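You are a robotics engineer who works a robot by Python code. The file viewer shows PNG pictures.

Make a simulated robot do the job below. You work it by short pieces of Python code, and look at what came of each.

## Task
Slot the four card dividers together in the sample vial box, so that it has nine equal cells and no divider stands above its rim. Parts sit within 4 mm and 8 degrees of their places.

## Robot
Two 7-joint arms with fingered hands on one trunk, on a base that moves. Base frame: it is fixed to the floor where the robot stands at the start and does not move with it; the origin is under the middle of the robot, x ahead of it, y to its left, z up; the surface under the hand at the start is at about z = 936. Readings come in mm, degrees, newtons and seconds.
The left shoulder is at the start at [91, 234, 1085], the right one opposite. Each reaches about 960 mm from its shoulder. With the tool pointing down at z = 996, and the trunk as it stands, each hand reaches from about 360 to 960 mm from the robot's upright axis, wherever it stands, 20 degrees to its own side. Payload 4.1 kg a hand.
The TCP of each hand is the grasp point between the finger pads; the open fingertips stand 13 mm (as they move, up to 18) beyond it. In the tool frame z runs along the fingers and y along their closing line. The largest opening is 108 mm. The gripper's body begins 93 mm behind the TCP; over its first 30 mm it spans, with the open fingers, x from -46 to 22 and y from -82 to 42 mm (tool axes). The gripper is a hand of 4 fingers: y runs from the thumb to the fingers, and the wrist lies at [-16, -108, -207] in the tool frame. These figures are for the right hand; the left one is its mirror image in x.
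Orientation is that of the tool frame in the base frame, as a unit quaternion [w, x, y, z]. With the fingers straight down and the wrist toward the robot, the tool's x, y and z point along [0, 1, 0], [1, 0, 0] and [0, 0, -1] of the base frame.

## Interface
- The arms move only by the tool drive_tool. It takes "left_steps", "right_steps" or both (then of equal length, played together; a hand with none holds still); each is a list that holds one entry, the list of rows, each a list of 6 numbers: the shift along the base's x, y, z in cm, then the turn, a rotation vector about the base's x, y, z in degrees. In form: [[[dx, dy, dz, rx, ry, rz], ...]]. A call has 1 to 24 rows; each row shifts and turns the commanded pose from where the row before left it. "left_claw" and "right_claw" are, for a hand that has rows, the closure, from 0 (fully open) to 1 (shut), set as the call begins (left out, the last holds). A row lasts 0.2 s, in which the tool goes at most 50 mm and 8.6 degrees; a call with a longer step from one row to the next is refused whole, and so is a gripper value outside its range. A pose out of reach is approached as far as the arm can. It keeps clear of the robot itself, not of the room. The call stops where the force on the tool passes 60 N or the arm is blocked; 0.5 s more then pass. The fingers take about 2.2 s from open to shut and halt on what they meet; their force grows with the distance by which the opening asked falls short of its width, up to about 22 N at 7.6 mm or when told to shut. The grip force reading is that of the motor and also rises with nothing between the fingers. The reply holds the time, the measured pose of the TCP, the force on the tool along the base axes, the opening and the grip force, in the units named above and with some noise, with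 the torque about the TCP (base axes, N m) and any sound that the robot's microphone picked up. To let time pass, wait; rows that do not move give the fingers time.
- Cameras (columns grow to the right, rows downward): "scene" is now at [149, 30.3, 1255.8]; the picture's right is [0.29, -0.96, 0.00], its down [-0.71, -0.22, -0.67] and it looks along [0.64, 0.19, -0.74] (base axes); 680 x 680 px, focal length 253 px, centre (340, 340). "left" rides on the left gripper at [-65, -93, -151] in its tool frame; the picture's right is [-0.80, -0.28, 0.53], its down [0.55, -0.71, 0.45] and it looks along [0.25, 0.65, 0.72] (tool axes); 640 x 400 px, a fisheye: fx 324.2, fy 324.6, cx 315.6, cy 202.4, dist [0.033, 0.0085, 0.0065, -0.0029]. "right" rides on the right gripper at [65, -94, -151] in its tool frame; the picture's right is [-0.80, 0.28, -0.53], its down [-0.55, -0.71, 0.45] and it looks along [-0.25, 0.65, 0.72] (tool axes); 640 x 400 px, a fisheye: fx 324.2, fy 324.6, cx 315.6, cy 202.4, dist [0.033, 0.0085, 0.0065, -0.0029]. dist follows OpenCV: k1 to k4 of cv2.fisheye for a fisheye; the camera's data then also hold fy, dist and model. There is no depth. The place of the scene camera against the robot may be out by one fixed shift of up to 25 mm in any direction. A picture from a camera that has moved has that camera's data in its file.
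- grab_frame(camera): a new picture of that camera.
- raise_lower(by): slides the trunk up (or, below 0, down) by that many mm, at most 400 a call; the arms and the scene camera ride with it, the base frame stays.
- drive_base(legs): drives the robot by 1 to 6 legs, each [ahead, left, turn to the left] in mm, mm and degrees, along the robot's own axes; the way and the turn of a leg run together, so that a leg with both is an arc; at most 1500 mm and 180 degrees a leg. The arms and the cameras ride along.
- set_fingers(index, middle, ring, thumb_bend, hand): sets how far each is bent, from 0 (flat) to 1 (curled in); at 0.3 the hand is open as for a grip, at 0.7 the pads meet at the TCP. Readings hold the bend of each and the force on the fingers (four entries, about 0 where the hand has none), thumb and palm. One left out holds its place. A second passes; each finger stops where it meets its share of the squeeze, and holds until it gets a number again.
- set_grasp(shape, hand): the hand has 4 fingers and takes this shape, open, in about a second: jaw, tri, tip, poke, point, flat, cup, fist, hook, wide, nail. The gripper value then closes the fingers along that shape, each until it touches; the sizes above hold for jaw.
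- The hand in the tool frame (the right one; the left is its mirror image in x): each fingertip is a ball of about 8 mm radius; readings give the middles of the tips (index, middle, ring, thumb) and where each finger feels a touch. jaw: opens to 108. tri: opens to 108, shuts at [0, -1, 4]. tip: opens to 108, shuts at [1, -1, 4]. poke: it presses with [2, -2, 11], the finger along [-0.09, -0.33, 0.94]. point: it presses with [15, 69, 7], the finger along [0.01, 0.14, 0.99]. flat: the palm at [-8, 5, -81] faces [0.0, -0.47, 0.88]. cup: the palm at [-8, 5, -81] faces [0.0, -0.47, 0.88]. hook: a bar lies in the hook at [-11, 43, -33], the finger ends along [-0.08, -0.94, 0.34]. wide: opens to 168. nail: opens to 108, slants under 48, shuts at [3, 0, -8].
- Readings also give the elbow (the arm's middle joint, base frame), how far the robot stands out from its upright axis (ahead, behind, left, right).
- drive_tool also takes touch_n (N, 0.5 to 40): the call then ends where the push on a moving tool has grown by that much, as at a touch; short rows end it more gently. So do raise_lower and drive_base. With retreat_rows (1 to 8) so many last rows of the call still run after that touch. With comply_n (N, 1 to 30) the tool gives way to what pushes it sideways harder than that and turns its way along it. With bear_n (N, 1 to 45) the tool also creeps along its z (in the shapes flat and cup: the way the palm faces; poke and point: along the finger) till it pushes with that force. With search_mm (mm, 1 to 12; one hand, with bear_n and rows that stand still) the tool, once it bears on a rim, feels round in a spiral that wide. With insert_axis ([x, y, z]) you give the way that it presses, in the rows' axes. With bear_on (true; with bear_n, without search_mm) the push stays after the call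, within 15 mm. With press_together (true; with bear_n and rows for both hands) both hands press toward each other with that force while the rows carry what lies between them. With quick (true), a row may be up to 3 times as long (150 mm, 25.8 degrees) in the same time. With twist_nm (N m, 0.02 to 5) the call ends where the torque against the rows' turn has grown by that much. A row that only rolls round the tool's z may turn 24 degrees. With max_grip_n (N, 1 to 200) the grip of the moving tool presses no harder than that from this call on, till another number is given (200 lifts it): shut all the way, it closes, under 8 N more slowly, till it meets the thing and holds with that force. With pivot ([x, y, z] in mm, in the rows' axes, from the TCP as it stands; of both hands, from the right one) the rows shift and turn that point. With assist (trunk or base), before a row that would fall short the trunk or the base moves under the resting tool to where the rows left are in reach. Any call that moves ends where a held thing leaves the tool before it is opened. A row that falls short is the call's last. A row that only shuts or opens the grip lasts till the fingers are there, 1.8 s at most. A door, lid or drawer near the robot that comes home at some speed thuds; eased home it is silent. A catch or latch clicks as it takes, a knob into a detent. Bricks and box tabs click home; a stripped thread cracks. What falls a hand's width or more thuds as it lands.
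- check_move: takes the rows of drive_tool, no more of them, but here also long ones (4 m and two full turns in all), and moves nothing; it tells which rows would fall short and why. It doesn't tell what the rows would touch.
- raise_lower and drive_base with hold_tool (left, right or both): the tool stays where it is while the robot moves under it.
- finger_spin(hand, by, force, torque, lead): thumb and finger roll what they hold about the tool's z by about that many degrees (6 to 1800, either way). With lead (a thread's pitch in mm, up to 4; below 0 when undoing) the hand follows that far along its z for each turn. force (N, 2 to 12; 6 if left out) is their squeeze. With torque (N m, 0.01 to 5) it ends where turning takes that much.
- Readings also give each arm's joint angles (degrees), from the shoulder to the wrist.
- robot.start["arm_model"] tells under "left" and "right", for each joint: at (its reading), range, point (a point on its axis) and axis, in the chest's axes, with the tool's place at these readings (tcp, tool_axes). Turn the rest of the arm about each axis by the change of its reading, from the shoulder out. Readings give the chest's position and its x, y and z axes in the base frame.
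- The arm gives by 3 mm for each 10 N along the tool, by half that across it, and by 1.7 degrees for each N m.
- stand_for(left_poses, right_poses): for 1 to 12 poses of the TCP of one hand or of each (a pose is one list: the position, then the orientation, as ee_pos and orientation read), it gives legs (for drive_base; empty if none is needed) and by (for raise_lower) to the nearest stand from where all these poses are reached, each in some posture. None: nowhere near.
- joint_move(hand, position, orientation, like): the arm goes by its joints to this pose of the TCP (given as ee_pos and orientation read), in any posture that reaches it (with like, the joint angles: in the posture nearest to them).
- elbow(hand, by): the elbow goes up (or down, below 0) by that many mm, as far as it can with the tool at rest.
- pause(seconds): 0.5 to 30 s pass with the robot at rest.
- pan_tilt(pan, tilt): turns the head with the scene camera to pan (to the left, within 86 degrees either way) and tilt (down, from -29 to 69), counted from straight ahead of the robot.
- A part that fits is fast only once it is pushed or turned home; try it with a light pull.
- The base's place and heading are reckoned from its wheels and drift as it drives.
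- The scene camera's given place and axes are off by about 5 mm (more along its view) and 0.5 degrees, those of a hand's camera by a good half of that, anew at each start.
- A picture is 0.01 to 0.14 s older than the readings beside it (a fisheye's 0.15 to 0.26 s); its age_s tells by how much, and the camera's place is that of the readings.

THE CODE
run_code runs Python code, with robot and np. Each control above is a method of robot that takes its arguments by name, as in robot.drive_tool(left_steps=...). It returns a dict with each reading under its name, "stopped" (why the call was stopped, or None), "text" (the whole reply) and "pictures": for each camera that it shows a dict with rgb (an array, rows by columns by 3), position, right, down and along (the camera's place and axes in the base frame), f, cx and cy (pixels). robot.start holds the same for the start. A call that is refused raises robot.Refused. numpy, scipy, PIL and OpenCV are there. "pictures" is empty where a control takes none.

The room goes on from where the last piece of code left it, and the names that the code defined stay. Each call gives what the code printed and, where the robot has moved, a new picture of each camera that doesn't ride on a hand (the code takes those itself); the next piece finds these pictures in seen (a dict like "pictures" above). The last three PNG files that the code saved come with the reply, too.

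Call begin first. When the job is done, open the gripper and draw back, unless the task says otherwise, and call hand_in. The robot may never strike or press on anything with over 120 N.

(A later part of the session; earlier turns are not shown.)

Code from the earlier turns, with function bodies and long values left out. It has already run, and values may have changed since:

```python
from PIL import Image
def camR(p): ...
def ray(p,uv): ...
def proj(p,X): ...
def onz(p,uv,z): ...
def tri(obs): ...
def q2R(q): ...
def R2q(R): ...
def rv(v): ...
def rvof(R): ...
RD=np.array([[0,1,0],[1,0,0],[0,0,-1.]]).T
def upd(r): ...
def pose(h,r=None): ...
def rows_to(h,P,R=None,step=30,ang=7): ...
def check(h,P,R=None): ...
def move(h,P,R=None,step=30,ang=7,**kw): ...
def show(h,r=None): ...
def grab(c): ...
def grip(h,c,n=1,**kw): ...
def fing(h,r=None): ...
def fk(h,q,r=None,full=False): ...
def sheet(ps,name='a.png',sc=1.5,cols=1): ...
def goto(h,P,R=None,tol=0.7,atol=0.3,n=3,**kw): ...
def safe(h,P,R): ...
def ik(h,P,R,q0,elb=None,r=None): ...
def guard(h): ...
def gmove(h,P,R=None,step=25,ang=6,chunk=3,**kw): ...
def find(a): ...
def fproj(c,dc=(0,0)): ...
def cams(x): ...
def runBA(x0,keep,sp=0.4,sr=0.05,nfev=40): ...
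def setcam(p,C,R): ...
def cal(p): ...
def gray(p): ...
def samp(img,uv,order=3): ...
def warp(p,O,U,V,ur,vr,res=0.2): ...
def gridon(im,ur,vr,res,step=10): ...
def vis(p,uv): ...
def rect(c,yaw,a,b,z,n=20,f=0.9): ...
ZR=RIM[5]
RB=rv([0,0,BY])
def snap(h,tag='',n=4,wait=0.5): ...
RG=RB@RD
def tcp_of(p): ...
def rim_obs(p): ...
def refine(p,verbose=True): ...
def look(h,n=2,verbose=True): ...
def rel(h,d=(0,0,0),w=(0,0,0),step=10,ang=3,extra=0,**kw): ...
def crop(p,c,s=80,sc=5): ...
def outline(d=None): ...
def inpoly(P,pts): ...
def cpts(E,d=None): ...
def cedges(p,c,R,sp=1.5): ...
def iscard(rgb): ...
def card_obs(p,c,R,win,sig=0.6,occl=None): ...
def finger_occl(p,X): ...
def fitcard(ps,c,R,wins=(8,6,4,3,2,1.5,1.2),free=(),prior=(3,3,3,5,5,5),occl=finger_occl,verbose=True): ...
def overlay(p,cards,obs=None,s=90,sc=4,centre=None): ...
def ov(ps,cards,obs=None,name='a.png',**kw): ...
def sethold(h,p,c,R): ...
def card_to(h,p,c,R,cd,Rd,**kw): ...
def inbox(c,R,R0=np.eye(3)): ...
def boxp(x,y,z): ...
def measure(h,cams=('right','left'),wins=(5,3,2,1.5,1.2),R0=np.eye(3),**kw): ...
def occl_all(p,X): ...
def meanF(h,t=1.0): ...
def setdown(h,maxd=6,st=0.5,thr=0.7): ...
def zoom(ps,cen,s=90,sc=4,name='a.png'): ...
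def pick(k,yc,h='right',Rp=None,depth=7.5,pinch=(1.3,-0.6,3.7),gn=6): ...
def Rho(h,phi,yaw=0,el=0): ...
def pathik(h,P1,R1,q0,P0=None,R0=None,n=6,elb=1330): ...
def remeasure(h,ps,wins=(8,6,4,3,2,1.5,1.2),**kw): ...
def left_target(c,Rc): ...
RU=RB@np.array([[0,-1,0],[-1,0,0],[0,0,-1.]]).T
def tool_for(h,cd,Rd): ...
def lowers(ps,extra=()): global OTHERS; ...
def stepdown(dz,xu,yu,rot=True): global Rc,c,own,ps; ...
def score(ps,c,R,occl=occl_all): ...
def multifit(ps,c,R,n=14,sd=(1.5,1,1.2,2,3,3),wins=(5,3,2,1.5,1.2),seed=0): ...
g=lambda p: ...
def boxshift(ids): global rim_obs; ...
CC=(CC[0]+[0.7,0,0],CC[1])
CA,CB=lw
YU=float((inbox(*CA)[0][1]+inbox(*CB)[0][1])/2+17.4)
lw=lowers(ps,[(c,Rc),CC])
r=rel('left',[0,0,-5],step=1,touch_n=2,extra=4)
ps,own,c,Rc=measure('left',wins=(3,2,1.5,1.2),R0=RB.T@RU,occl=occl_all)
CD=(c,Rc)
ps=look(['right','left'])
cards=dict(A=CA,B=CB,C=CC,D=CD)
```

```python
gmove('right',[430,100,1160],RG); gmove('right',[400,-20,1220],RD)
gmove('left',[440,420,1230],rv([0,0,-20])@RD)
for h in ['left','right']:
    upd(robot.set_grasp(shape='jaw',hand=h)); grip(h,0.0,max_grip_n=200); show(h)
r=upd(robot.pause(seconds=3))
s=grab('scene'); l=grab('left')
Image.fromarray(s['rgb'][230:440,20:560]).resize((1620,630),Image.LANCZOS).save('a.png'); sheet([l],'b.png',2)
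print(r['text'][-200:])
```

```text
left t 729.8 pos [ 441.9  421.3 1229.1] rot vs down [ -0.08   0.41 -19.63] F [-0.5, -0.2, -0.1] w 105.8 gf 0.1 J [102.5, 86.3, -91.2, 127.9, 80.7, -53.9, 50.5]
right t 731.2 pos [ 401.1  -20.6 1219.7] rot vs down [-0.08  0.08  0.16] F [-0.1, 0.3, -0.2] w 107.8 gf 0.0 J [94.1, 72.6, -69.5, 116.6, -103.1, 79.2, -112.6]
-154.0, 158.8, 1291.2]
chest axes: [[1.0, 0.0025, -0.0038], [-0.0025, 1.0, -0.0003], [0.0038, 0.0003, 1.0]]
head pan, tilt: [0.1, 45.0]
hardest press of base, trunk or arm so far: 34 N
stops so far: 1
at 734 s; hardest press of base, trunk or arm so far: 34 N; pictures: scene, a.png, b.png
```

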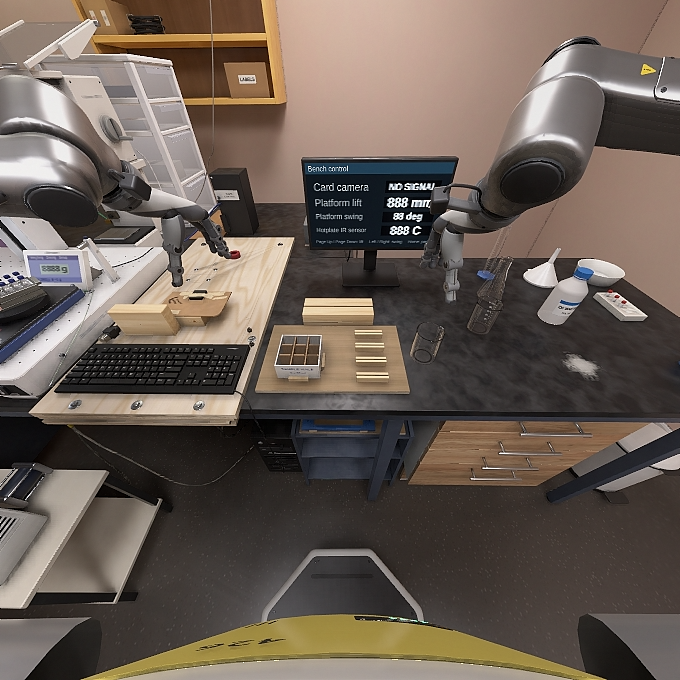

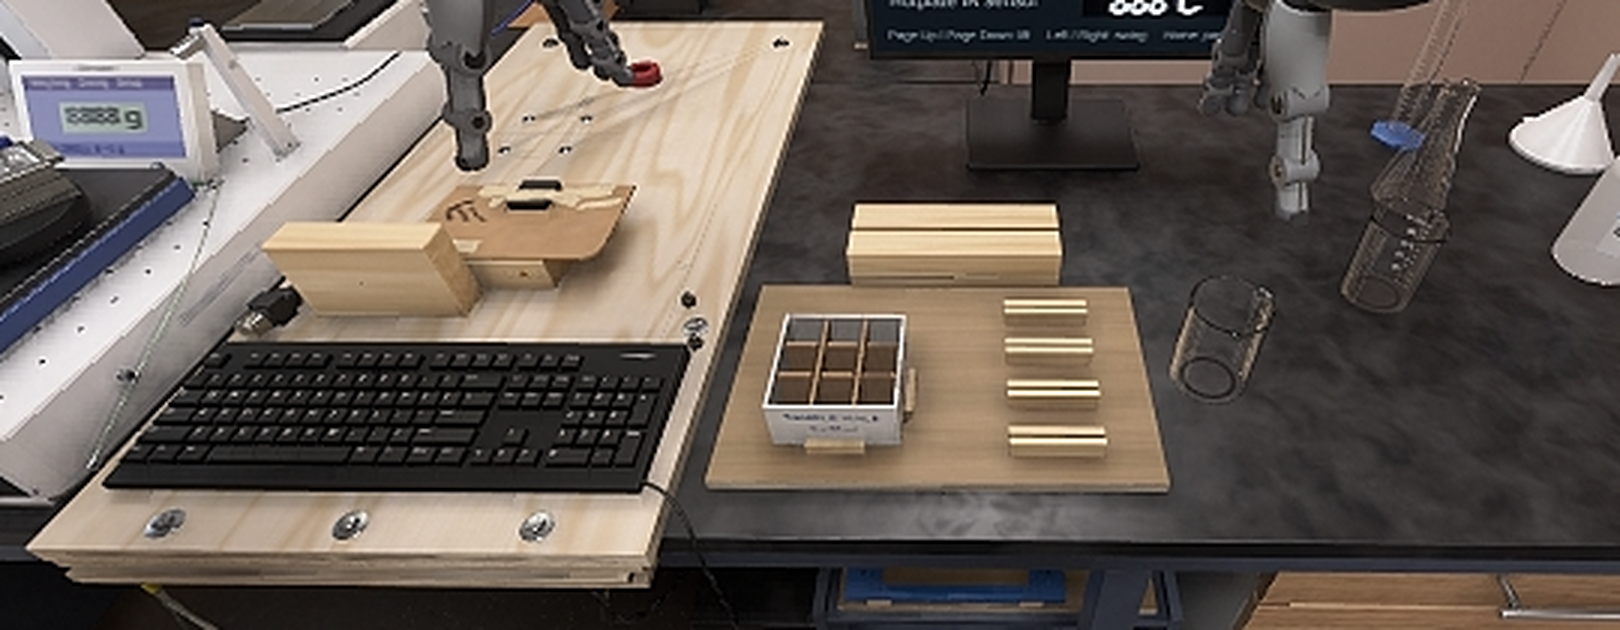

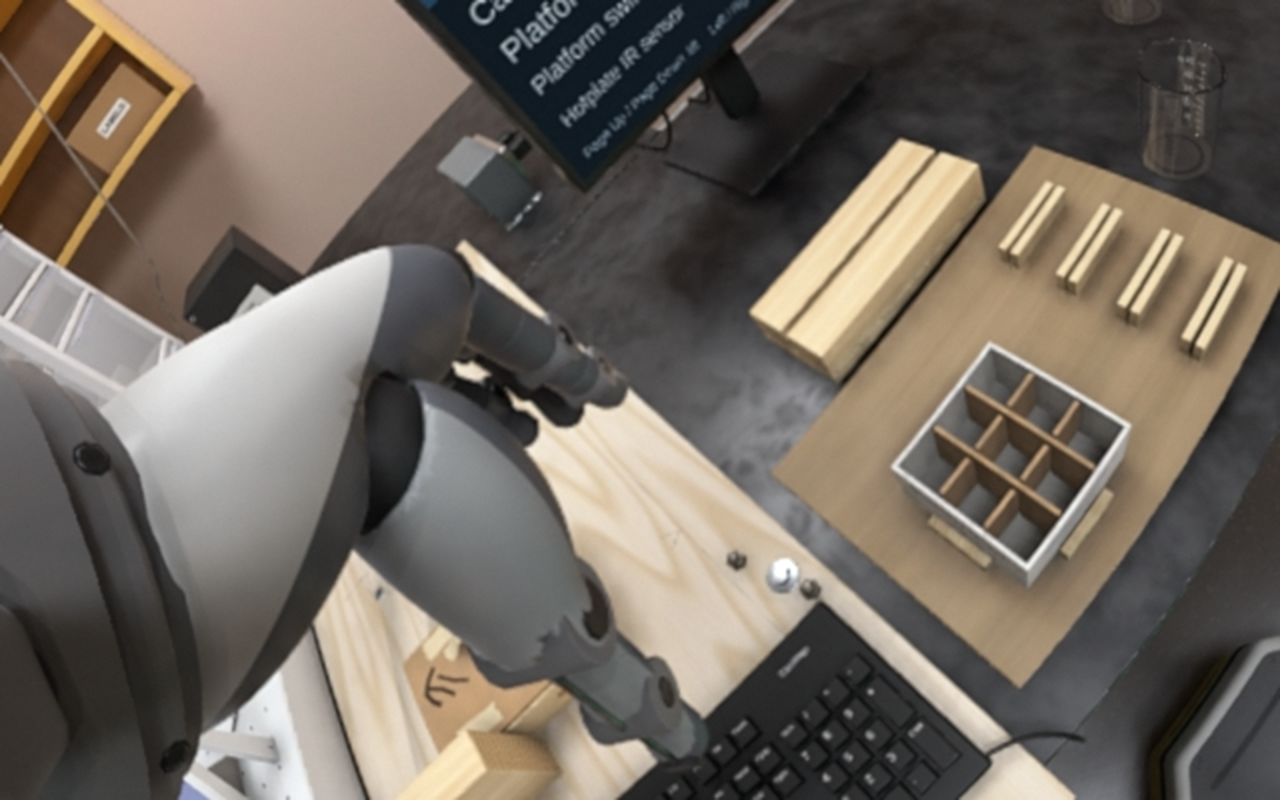

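Request:
hand_in()

```text
Handed in.
```

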